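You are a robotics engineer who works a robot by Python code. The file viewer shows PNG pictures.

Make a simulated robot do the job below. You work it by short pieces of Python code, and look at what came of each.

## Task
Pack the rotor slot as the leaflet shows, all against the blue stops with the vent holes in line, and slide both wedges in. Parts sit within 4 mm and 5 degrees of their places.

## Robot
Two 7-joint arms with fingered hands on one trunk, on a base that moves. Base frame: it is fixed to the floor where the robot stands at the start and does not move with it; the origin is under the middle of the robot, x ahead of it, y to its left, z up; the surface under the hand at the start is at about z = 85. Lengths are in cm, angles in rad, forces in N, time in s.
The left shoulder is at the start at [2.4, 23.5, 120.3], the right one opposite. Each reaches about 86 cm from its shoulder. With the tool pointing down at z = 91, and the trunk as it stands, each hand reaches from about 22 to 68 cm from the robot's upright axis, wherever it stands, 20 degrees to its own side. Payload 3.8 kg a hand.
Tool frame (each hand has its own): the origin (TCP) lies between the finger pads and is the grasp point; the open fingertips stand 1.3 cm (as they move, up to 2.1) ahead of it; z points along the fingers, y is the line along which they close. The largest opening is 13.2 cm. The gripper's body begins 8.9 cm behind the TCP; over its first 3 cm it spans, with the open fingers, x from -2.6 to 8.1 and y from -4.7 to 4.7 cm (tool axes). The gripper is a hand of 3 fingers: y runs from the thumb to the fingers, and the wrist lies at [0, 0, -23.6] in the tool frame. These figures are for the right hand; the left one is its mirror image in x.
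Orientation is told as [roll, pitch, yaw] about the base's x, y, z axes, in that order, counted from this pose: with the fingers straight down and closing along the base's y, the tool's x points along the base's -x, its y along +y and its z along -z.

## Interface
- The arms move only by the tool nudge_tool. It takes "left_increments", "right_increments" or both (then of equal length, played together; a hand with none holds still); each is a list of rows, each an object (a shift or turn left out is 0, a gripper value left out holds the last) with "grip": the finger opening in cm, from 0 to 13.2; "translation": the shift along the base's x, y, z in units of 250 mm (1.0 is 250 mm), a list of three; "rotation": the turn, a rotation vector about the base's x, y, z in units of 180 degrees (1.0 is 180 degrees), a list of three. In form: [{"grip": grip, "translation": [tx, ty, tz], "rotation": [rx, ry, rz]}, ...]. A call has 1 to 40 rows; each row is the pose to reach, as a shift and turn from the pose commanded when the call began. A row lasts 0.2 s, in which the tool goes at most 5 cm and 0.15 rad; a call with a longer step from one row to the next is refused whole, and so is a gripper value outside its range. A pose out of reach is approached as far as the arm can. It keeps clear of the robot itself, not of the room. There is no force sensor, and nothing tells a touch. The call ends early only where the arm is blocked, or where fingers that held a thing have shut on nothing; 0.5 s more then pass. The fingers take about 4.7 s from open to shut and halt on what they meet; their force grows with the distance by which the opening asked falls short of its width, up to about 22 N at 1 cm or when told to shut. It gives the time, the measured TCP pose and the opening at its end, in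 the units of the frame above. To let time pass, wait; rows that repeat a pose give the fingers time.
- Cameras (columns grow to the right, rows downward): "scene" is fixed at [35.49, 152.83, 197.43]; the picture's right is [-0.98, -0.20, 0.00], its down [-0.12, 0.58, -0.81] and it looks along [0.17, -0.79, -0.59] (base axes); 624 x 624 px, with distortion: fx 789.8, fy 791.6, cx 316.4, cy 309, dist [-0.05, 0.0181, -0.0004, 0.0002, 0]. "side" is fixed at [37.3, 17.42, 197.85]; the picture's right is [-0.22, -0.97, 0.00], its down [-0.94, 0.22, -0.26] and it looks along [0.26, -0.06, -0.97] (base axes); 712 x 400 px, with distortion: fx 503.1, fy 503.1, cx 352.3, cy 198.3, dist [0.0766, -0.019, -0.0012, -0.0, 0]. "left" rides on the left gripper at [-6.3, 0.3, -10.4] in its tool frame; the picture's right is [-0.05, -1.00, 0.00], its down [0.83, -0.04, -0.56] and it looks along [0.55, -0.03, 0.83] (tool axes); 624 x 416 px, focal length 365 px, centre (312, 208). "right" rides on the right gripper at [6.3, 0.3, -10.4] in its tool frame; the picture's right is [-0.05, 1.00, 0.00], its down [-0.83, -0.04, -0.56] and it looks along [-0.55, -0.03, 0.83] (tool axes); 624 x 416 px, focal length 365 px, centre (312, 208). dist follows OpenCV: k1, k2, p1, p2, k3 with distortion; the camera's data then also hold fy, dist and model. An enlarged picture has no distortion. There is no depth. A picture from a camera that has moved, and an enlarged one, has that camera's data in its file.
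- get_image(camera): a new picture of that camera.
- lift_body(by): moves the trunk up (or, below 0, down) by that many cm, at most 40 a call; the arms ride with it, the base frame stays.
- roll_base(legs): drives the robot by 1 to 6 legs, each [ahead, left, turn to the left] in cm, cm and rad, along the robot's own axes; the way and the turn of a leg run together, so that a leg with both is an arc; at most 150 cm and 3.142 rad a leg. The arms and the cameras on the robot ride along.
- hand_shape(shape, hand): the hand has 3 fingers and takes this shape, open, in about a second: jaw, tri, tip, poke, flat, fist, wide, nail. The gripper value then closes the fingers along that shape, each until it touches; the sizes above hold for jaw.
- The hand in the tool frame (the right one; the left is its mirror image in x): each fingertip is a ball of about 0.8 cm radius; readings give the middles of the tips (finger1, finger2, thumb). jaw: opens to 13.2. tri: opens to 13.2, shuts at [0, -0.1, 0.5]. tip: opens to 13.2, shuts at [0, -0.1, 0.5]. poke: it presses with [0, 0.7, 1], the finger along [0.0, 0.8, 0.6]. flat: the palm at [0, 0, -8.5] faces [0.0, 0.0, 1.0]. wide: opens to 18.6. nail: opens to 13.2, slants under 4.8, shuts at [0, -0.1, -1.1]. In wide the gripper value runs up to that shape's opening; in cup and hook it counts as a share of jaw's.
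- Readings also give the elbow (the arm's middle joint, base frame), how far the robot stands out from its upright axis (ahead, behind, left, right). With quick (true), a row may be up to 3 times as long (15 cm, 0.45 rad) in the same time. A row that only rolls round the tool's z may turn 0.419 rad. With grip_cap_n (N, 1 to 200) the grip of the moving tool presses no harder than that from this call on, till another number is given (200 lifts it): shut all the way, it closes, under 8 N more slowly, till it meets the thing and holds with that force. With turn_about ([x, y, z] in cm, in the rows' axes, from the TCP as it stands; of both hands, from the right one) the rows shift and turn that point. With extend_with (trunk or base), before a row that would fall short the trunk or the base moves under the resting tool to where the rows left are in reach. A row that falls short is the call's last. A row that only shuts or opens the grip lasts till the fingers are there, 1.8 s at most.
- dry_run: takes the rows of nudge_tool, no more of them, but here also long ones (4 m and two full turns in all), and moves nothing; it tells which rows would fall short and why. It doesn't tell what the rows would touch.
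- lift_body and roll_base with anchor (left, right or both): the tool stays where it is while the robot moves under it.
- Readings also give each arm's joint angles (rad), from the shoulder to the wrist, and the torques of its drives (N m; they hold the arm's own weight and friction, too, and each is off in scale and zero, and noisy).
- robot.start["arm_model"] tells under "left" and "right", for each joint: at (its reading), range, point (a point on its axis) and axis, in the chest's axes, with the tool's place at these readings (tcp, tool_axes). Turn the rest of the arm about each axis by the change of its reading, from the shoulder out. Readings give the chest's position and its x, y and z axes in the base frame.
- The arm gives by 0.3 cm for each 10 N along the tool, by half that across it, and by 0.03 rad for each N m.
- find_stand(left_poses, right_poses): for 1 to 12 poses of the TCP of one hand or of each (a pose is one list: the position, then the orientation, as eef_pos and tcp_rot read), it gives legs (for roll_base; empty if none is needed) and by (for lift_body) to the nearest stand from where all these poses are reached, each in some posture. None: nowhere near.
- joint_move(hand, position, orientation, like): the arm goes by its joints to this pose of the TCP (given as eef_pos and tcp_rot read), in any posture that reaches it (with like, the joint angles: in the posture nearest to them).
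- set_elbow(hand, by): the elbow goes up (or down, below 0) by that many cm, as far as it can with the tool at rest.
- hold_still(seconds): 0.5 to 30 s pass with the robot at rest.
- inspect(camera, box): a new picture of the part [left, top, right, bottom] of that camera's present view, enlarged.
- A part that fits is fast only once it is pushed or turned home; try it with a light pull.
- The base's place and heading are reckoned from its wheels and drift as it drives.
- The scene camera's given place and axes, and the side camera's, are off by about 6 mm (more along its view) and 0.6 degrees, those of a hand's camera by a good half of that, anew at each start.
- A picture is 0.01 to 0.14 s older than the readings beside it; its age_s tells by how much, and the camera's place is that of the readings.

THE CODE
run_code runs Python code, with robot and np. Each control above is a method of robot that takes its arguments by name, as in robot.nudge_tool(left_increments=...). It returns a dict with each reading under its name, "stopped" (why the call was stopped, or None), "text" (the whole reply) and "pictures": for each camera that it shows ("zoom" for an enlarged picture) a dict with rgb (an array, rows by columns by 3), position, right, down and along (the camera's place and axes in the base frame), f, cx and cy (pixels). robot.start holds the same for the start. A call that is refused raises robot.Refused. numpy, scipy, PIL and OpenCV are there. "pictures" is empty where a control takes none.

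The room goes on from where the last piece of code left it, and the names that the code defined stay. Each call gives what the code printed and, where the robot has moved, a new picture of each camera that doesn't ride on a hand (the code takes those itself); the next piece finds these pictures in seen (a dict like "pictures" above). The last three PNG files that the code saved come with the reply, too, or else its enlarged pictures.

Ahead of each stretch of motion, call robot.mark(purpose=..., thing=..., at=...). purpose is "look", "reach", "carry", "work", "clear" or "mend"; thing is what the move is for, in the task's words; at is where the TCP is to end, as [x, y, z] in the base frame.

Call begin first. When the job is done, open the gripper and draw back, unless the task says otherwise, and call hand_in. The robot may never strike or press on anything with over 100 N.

Request:
begin()

```text
The code runs in /workdir/runs/start0.
time_s: 0.0
left_eef_pos: [46.02, 21.29, 117.51]
left_tcp_rot: [0.001, -0.001, 0.0]
left_gripper_width: 13.19
left_shape: jaw
left_fingertips: [[-1.2, 7.43, 0.49], [1.18, 7.41, 0.47], [0.07, -7.48, 0.38]]
left_joint angles: [1.838, 1.115, -1.134, 1.557, -1.248, 1.885, -0.649]
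left_joint torques: [13.71, 3.97, 5.15, -0.07, -0.08, -0.1, 0.1]
left_elbow: [26.64, 41.92, 131.21]
right_eef_pos: [44.27, -19.51, 109.44]
right_tcp_rot: [0.001, -0.001, -0.001]
right_gripper_width: 13.22
right_shape: jaw
right_fingertips: [[1.17, 7.45, 0.47], [-1.26, 7.38, 0.5], [0.0, -7.54, 0.36]]
right_joint angles: [1.744, 1.14, -1.223, 1.763, 1.854, -1.693, -0.539]
right_joint torques: [15.16, 4.63, 5.97, -0.43, 0.01, 0.07, 0.24]
right_elbow: [26.65, -43.28, 128.51]
trunk travel left (down, up): [-48.2, 0.0]
robot x, y, heading: [-0.56, 0.26, 0.005]
stands out: [54.7, 28.0, 48.8, 49.9]
chest position: [-1.84, -0.04, 118.3]
chest axes: [[0.9927, 0.0, -0.1209], [0.0, 1.0, 0.0], [0.1209, 0.0, 0.9927]]
at 0 s; pictures: scene, side
```

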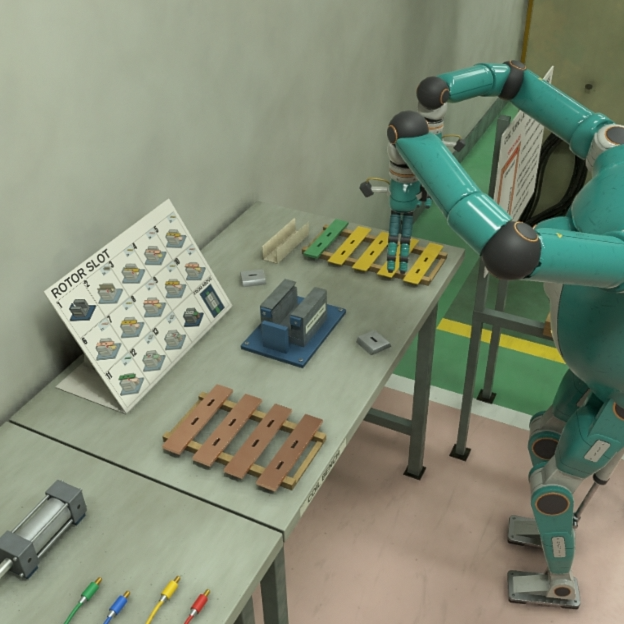

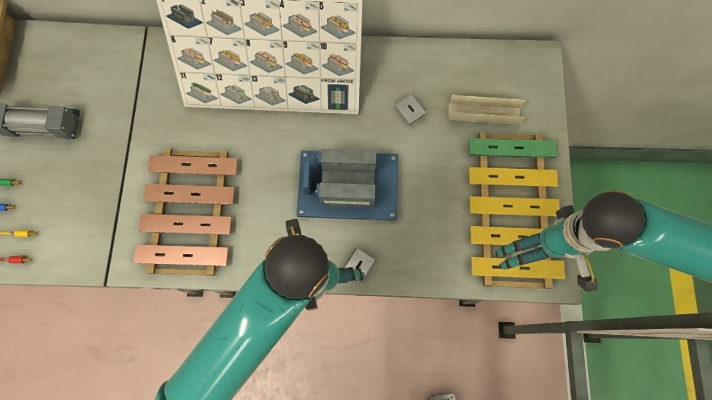

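```python
from PIL import Image
import cv2
def save(p,name,scale=1):
    im=Image.fromarray(np.asarray(p['rgb']).astype(np.uint8))
    if scale!=1: im=im.resize((int(im.width*scale),int(im.height*scale)),Image.LANCZOS)
    im.save(name)
r=robot.inspect(camera='scene',box=[35,190,245,420]); print(r['text']); z=r['pictures']['zoom']; print({k:v for k,v in z.items() if k!='rgb'}, z['rgb'].shape); save(z,'a.png',1.5)
r=robot.inspect(camera='side',box=[155,0,370,120]); z=r['pictures']['zoom']; print(z['rgb'].shape);save(z,'b.png',1.8)
print(robot.start.keys())
```

```text
2.70 times; it has an f, cx and cy of its own
{'position': array([ 35.49, 152.83, 197.43]), 'right': array([-0.9789, -0.2042,  0.    ]), 'down': array([-0.1203,  0.5766, -0.8081]), 'along': array([ 0.165 , -0.7911, -0.589 ]), 'f': 2132.3, 'cx': 791.1, 'cy': 322.6, 'age_s': 0.045} (624, 624, 3)
(398, 712, 3)
dict_keys(['stopped', 'text', 'time_s', 'left_eef_pos', 'left_tcp_rot', 'left_gripper_width', 'left_shape', 'left_fingertips', 'left_joint angles', 'left_joint torques', 'left_elbow', 'right_eef_pos', 'right_tcp_rot', 'right_gripper_width', 'right_shape', 'right_fingertips', 'right_joint angles', 'right_joint torques', 'right_elbow', 'trunk travel left (down, up)', 'robot x, y, heading', 'stands out', 'chest position', 'chest axes', 'pictures', 'arm_model'])
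at 0 s; pictures: a.png, b.png
```

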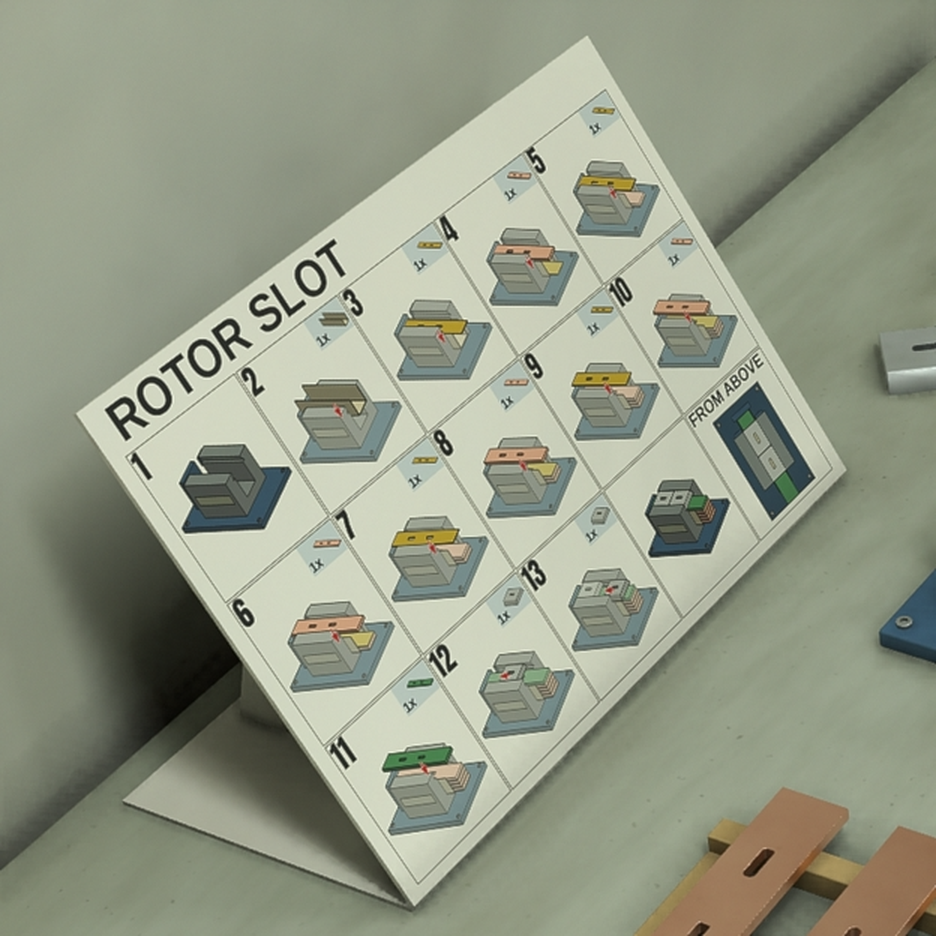

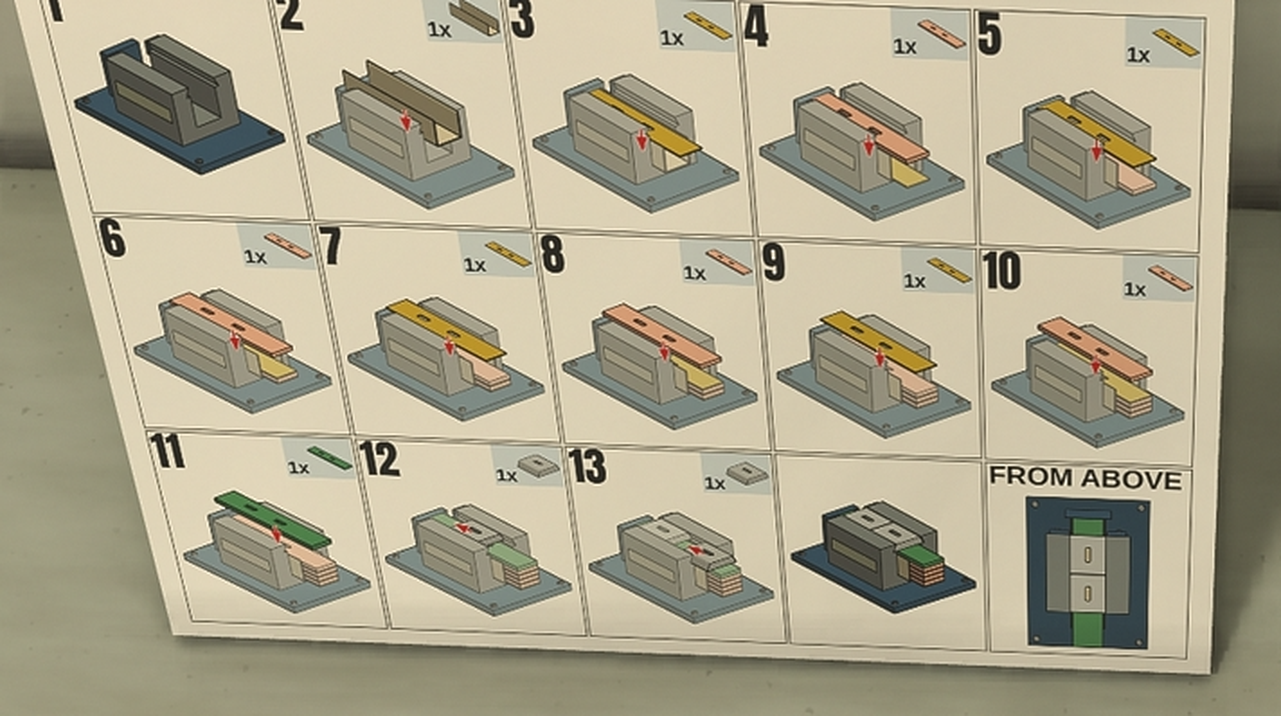

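```python
Z={}
def zoom(cam,box,name=None,scale=1.5):
    r=robot.inspect(camera=cam,box=box); z=r['pictures']['zoom']
    if name: save(z,name+'.png',scale); Z[name]=z
    return z
zoom('side',[270,135,430,225],'a',1.8)
zoom('scene',[235,260,355,380],'b',1.5)
zoom('side',[250,55,370,120],'c',1.8)
```

```text
at 0 s; pictures: a.png, b.png, c.png
```

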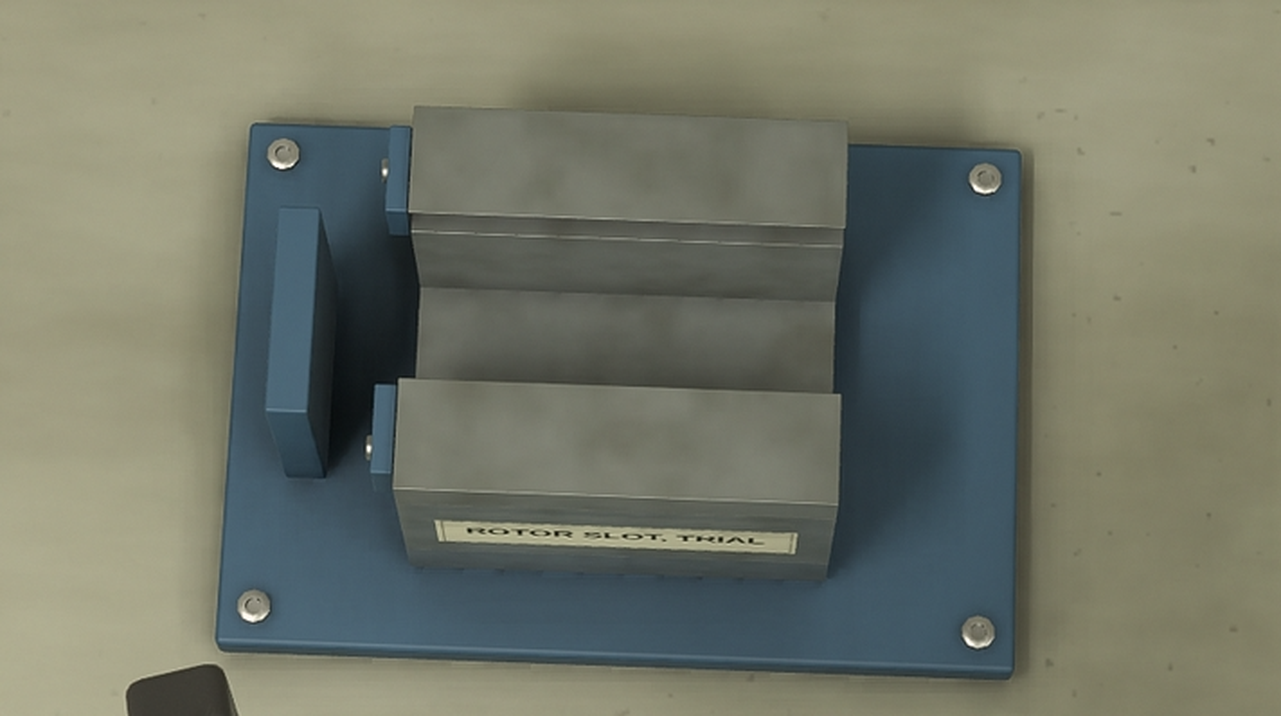

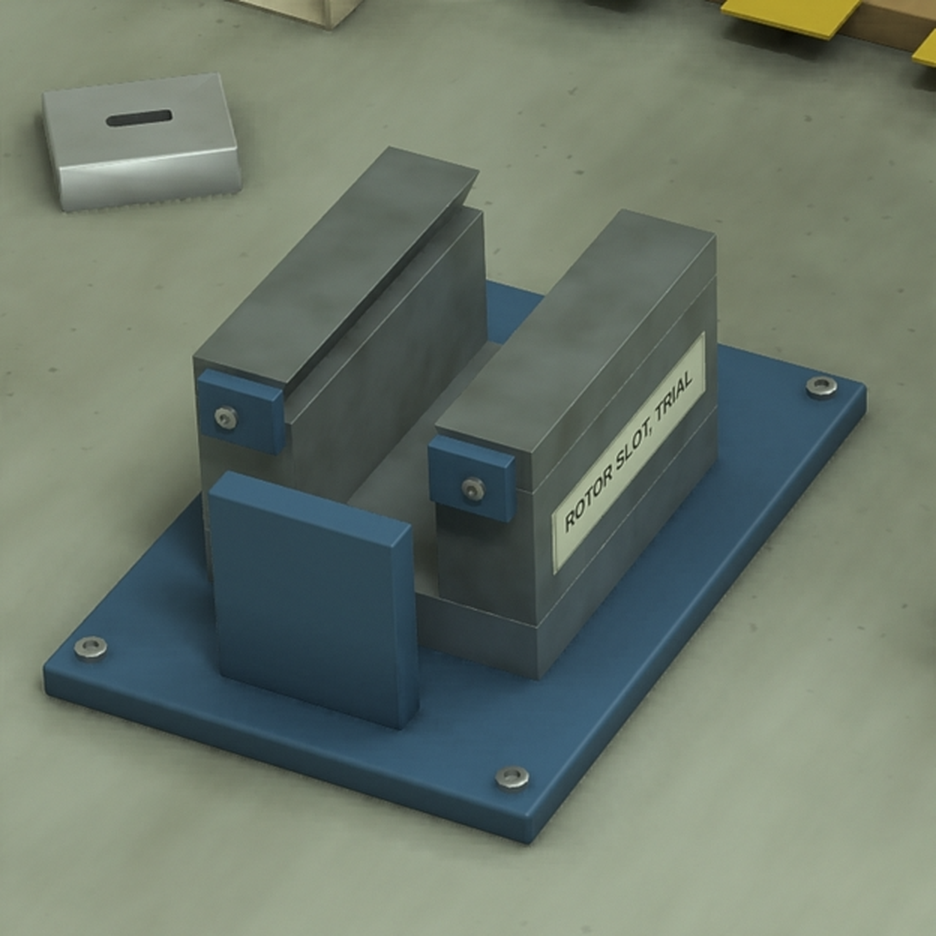

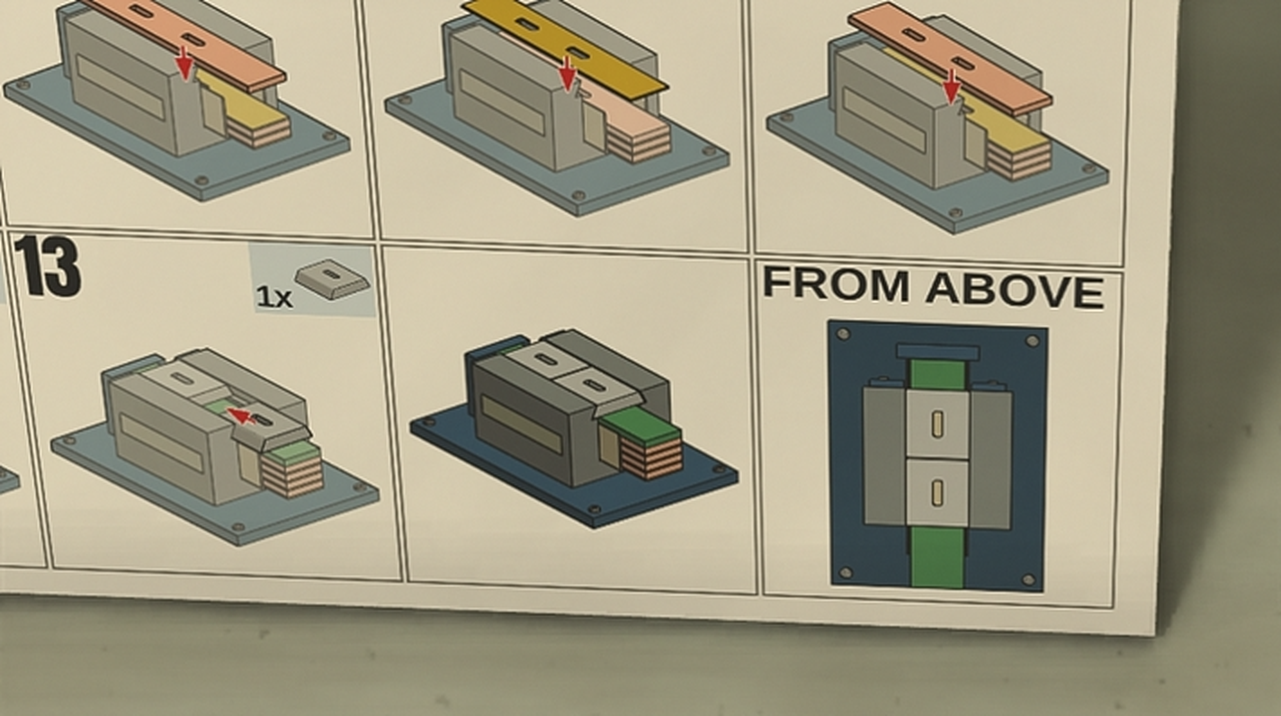

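```python
zoom('side',[80,140,330,282],'d',1.8)
zoom('side',[380,128,660,295],'e',1.8)
zoom('side',[385,70,545,160],'f',1.8)
```

```text
at 0 s; pictures: d.png, e.png, f.png
```

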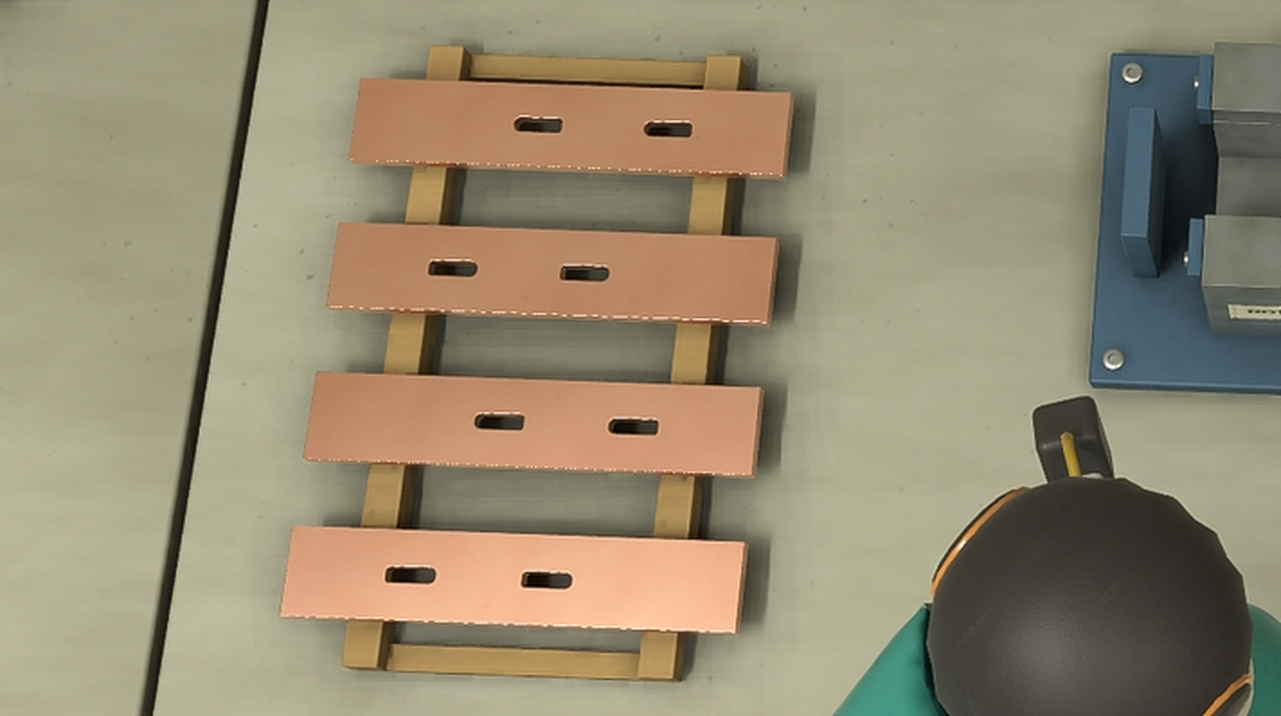

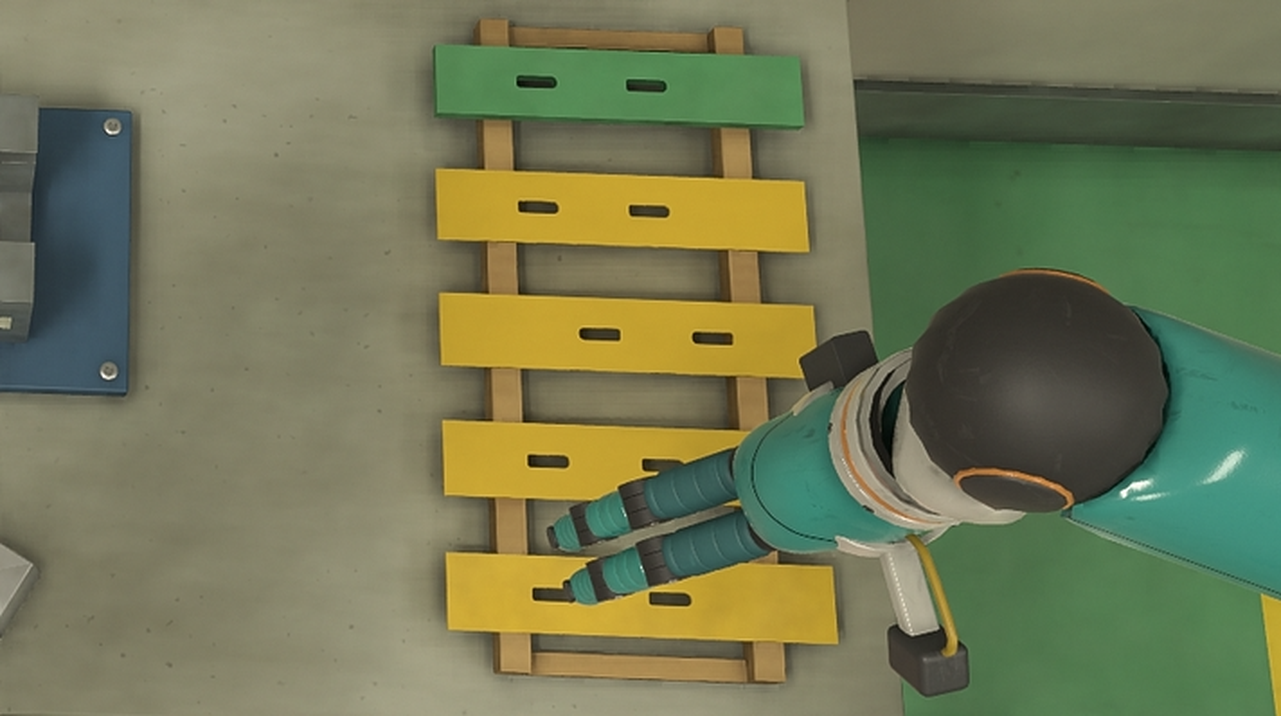

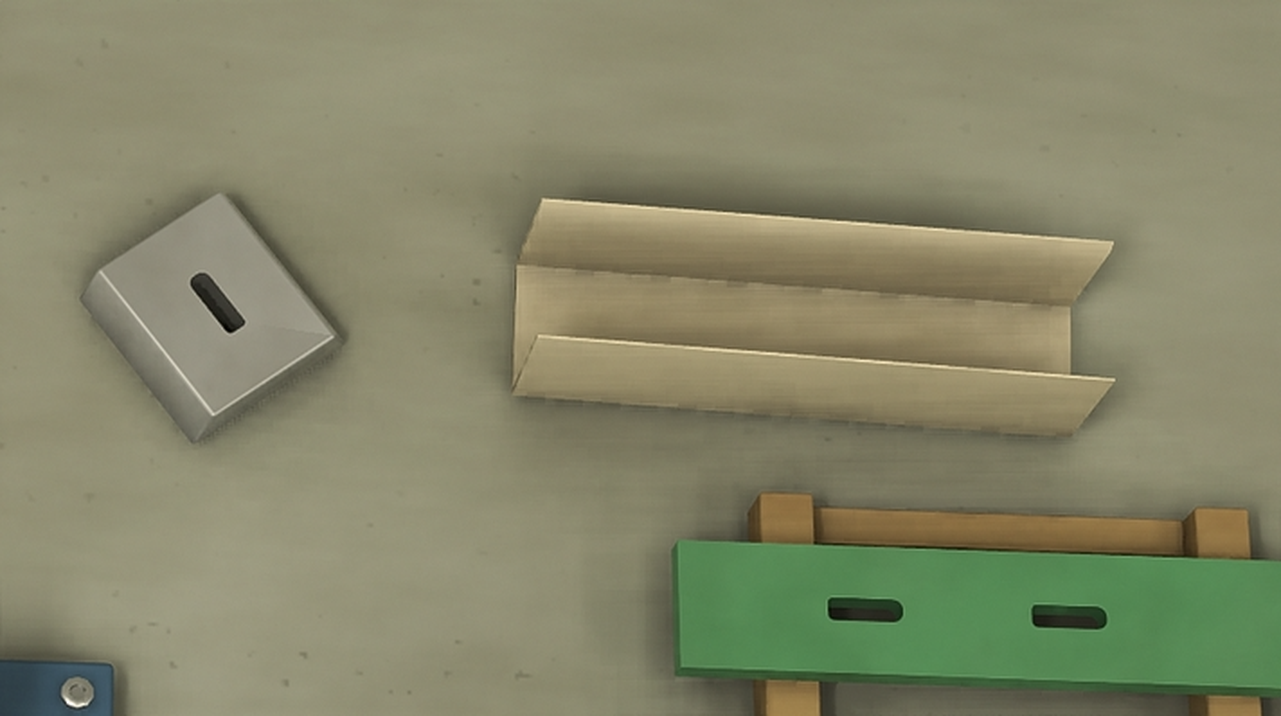

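```python
for c in ['left','right']:
    r=robot.get_image(camera=c); p=r['pictures'][c]; Z[c+'0']=p; save(p,c+'0.png',2)
    print({k:v for k,v in p.items() if k!='rgb'})
for c in ['scene','side']:
    print({k:v for k,v in robot.start['pictures'][c].items() if k!='rgb'})
print(robot.start['arm_model'])
```

```text
{'position': array([ 52.32,  21.77, 127.92]), 'right': array([ 0.052 , -0.9986, -0.    ]), 'down': array([-0.8305, -0.0433,  0.5553]), 'along': array([-0.5546, -0.0289, -0.8316]), 'f': 365.2, 'cx': 312.0, 'cy': 208.0, 'age_s': 0.023}
{'position': array([ 38.18, -19.06, 119.85]), 'right': array([0.0543, 0.9985, 0.0019]), 'down': array([ 0.8298, -0.0462,  0.5561]), 'along': array([ 0.5554, -0.0285, -0.8311]), 'f': 365.2, 'cx': 312.0, 'cy': 208.0, 'age_s': 0.054}
{'position': array([ 35.49, 152.83, 197.43]), 'right': array([-0.9789, -0.2042,  0.    ]), 'down': array([-0.1203,  0.5766, -0.8081]), 'along': array([ 0.165 , -0.7911, -0.589 ]), 'f': 789.8, 'cx': 316.4, 'cy': 309.0, 'fy': 791.6, 'dist': array([-0.05  ,  0.0181, -0.0004,  0.0002,  0.    ]), 'model': 'radial', 'age_s': 0.045}
{'position': array([ 37.3 ,  17.42, 197.85]), 'right': array([-0.223 , -0.9748,  0.    ]), 'down': array([-0.9408,  0.2153, -0.2618]), 'along': array([ 0.2552, -0.0584, -0.9651]), 'f': 503.1, 'cx': 352.3, 'cy': 198.3, 'fy': 503.1, 'dist': array([ 0.0766, -0.019 , -0.0012, -0.    ,  0.    ]), 'model': 'radial', 'age_s': 0.097}
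{'left': {'at': [1.83783, 1.11492, -1.13464, 1.55683, -1.24878, 1.88565, -0.65014], 'range': [[-1.15192, 2.96706], [-0.40143, 2.56563], [-2.56563, 2.56563], [0.03491, 2.51327], [-2.86234, 2.86234], [-2.00713, 2.00713], [-3.00197, 3.00197]], 'point': [[2.0, 17.39, 0.0], [3.97, 23.53, 2.46], [10.37, 29.73, 6.21], [26.85, 41.95, 16.07], [33.87, 36.67, 20.79], [44.67, 21.36, 28.43], [45.34, 21.36, 22.97]], 'axis': [[0.0, -0.9553, -0.2955], [-0.2638, -0.2851, 0.9215], [-0.6617, -0.6417, -0.3879], [0.5356, -0.0425, -0.8434], [-0.5338, 0.7568, -0.3771], [0.7902, 0.6053, 0.0961], [-0.1209, 0.0002, 0.9927]], 'slides': [False, False, False, False, False, False, False], 'tcp': [47.53, 21.35, 4.96], 'tool_axes': [[-0.9927, -0.0001, -0.1209], [0.0, 1.0, -0.0002], [0.1209, -0.0002, -0.9927]]}, 'right': {'at': [1.74428, 1.139, -1.2226, 1.76296, 1.85354, -1.69262, -0.53966], 'range': [[-1.15192, 2.96706], [-0.40143, 2.56563], [-2.56563, 2.56563], [0.03491, 2.51327], [-2.86234, 2.86234], [-2.00713, 2.00713], [-3.00197, 3.00197]], 'point': [[2.0, -17.39, 0.0], [4.01, -23.58, 2.29], [10.38, -30.13, 5.48], [27.09, -43.23, 13.67], [34.05, -36.67, 16.51], [44.02, -19.46, 20.22], [44.69, -19.45, 14.76]], 'axis': [[0.0, -0.9553, 0.2955], [0.1727, -0.2911, -0.941], [0.6582, -0.6766, 0.3301], [-0.4123, 0.0429, 0.91], [0.4926, 0.8507, 0.1831], [0.8509, -0.515, 0.1033], [0.121, 0.0007, -0.9927]], 'slides': [False, False, False, False, False, False, False], 'tcp': [46.88, -19.44, -3.24], 'tool_axes': [[-0.9927, 0.0014, -0.121], [0.0013, 1.0, 0.0009], [0.121, 0.0007, -0.9927]]}}
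at 0 s; pictures: left0.png, right0.png
```

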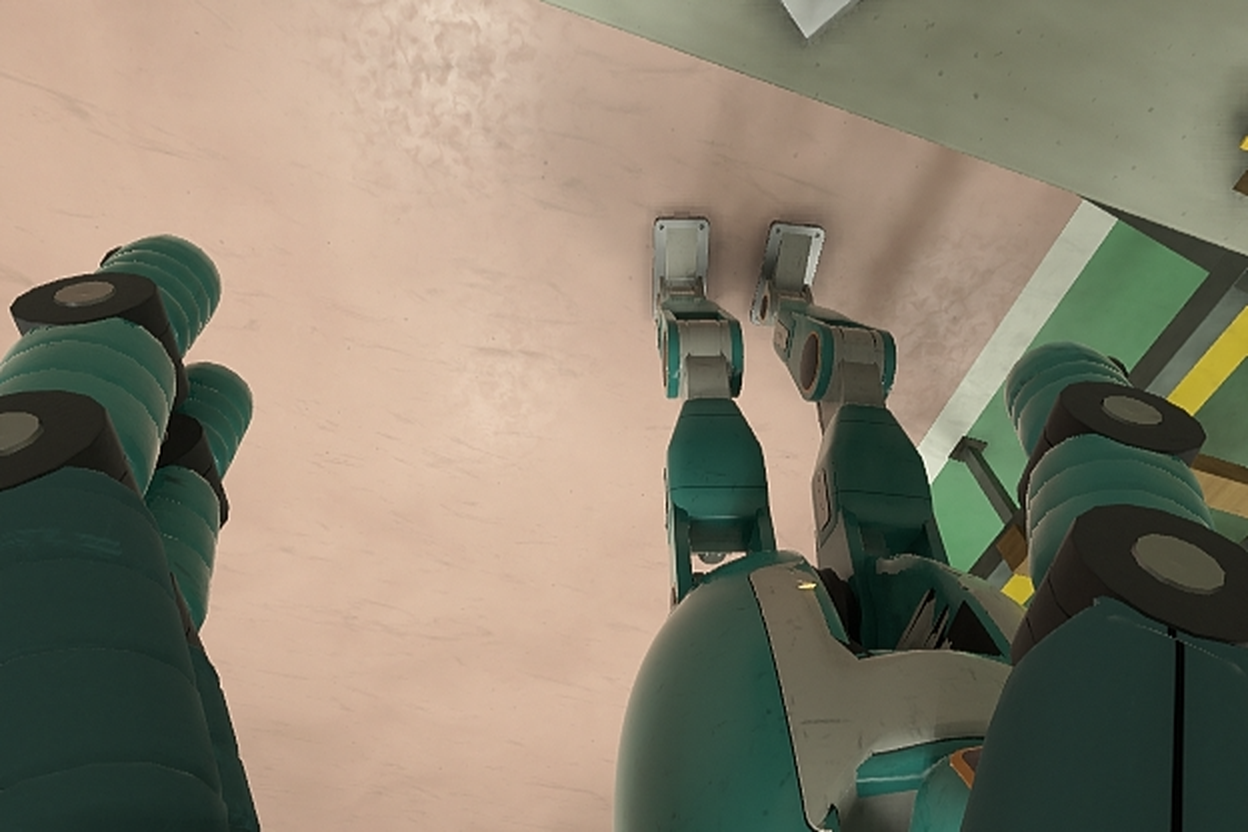

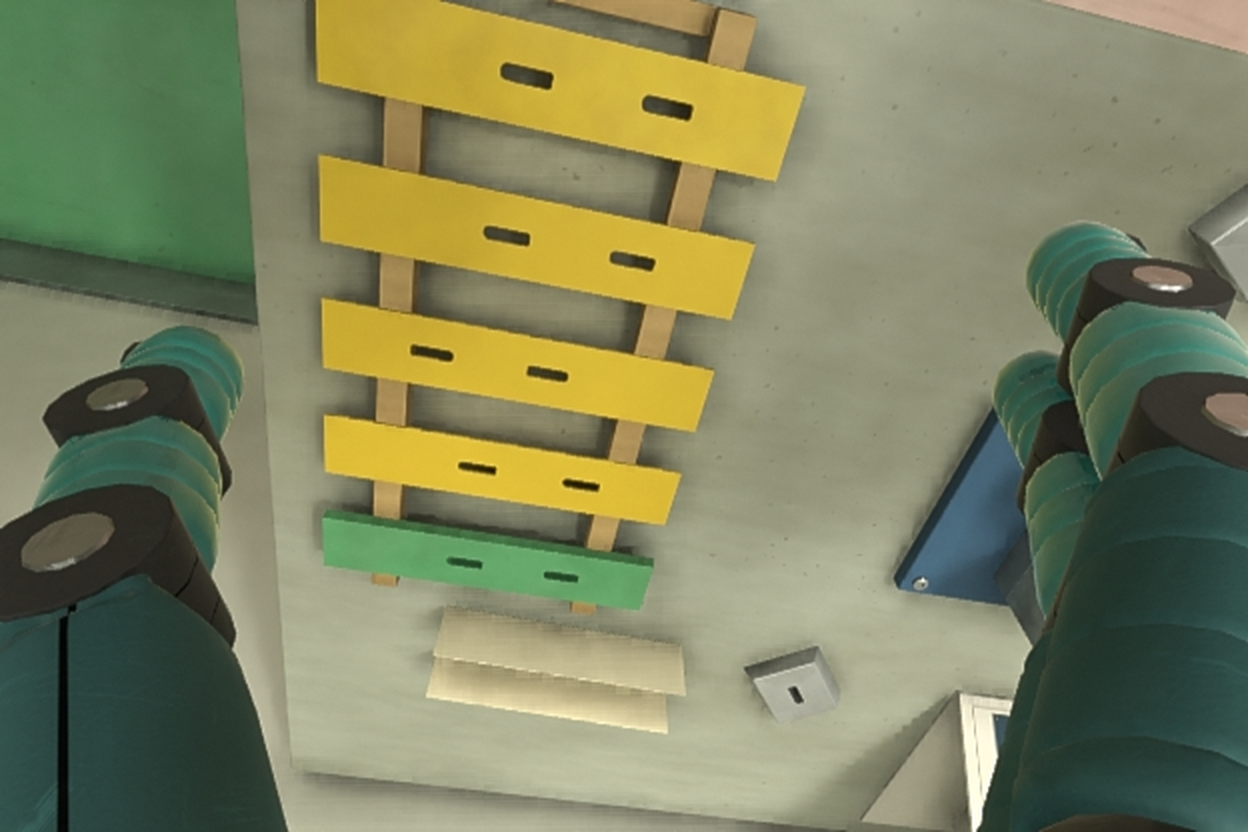

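```python
np.set_printoptions(precision=2,suppress=True,linewidth=150)
from scipy.spatial.transform import Rotation as Rot
def ray(p,u,v,s=1):
    u=(u+0.5)/s-0.5; v=(v+0.5)/s-0.5
    d=p['along']+p['right']*(u-p['cx'])/p['f']+p['down']*(v-p['cy'])/p.get('fy',p['f'])
    return np.array(p['position'],float),d/np.linalg.norm(d)
def tri(rays):
    A=np.zeros((3,3));b=np.zeros(3)
    for o,d in rays:
        M=np.eye(3)-np.outer(d,d);A+=M;b+=M@o
    X=np.linalg.solve(A,b)
    return X,[np.linalg.norm(np.cross(X-o,d)) for o,d in rays]
def onz(r,z):
    o,d=r; return o+d*(z-o[2])/d[2]
pts={'sFL':((283,153),(90,648)),'sNL':((254,605),(512,776)),'sNR':((978,631),(821,385)),
'foL':((414,106),(193,357)),'foR':((848,122),(389,147)),'fiR':((845,228),(479,170)),'fiL':((409,212),(285,383)),
'niL':((399,378),(436,428)),'niR':((841,394),(623,209)),'noR':((838,505),(716,233)),'noL':((393,487),(531,454)),
'st1':((279,208),(209,489)),'st2':((319,209),(226,472)),'st3':((307,411),(411,524)),'st4':((266,409),(393,546))}
for k,(a,b) in pts.items():
    X,e=tri([ray(Z['a'],*a,1.8),ray(Z['b'],*b,1.5)]);print(k,X,np.array(e))
for nm,pp in [('d',[(360,78),(795,93),(782,176),(350,161),(293,526),(747,543),(737,632),(279,616)]),('e',[(435,45),(802,57),(448,552),(834,567),(838,643),(449,629)]),('f',[(515,264),(512,394),(1072,434),(1072,305),(215,302)])]:
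    print(nm,[onz(ray(Z[nm],*q,1.8),87.5 if nm!='f' else 85) for q in pp])
zoom('scene',[150,370,340,505],'g',1.8)
zoom('scene',[295,200,455,300],'h',1.8)
zoom('scene',[230,205,330,305],'i',1.8)
```

```text
sFL [79.69 19.12 85.99] [0.15 0.15]
sNL [66.31 22.66 86.3 ] [0.13 0.13]
sNR [61.03  2.65 86.4 ] [0.03 0.03]
foL [77.25 15.2  93.98] [0.1 0.1]
foR [74.2   3.65 94.01] [0.02 0.02]
fiR [71.2   4.46 94.12] [0. 0.]
fiL [74.29 15.98 94.03] [0.06 0.06]
niL [69.63 17.23 94.06] [0.11 0.11]
niR [66.57  5.69 94.19] [0.03 0.03]
noR [63.58  6.51 94.3 ] [0. 0.]
noL [66.67 18.02 94.16] [0.08 0.08]
st1 [75.68 19.45 92.61] [0.08 0.08]
st2 [75.47 18.38 92.44] [0.08 0.08]
st3 [69.74 19.87 92.61] [0.1 0.1]
st4 [70.02 20.96 92.61] [0.12 0.12]
d [array([86.93, 53.85, 87.5 ]), array([81.73, 34.43, 87.5 ]), array([77.91, 35.67, 87.5 ]), array([83.02, 54.78, 87.5 ]), array([66.75, 59.25, 87.5 ]), array([61.56, 39.94, 87.5 ]), array([57.8 , 40.99, 87.5 ]), array([62.93, 60.3 , 87.5 ])]
e [array([ 74.57, -19.05,  87.5 ]), array([ 69.43, -38.38,  87.5 ]), array([ 47.65, -11.85,  87.5 ]), array([ 42.51, -30.9 ,  87.5 ]), array([ 38.78, -29.82,  87.5 ]), array([ 43.87, -10.78,  87.5 ])]
f [array([ 85.27, -17.62,  85.  ]), array([ 81.13, -16.35,  85.  ]), array([ 76.08, -32.55,  85.  ]), array([ 80.15, -33.86,  85.  ]), array([86.1 , -8.32, 85.  ])]
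at 0 s; pictures: g.png, h.png, i.png
```

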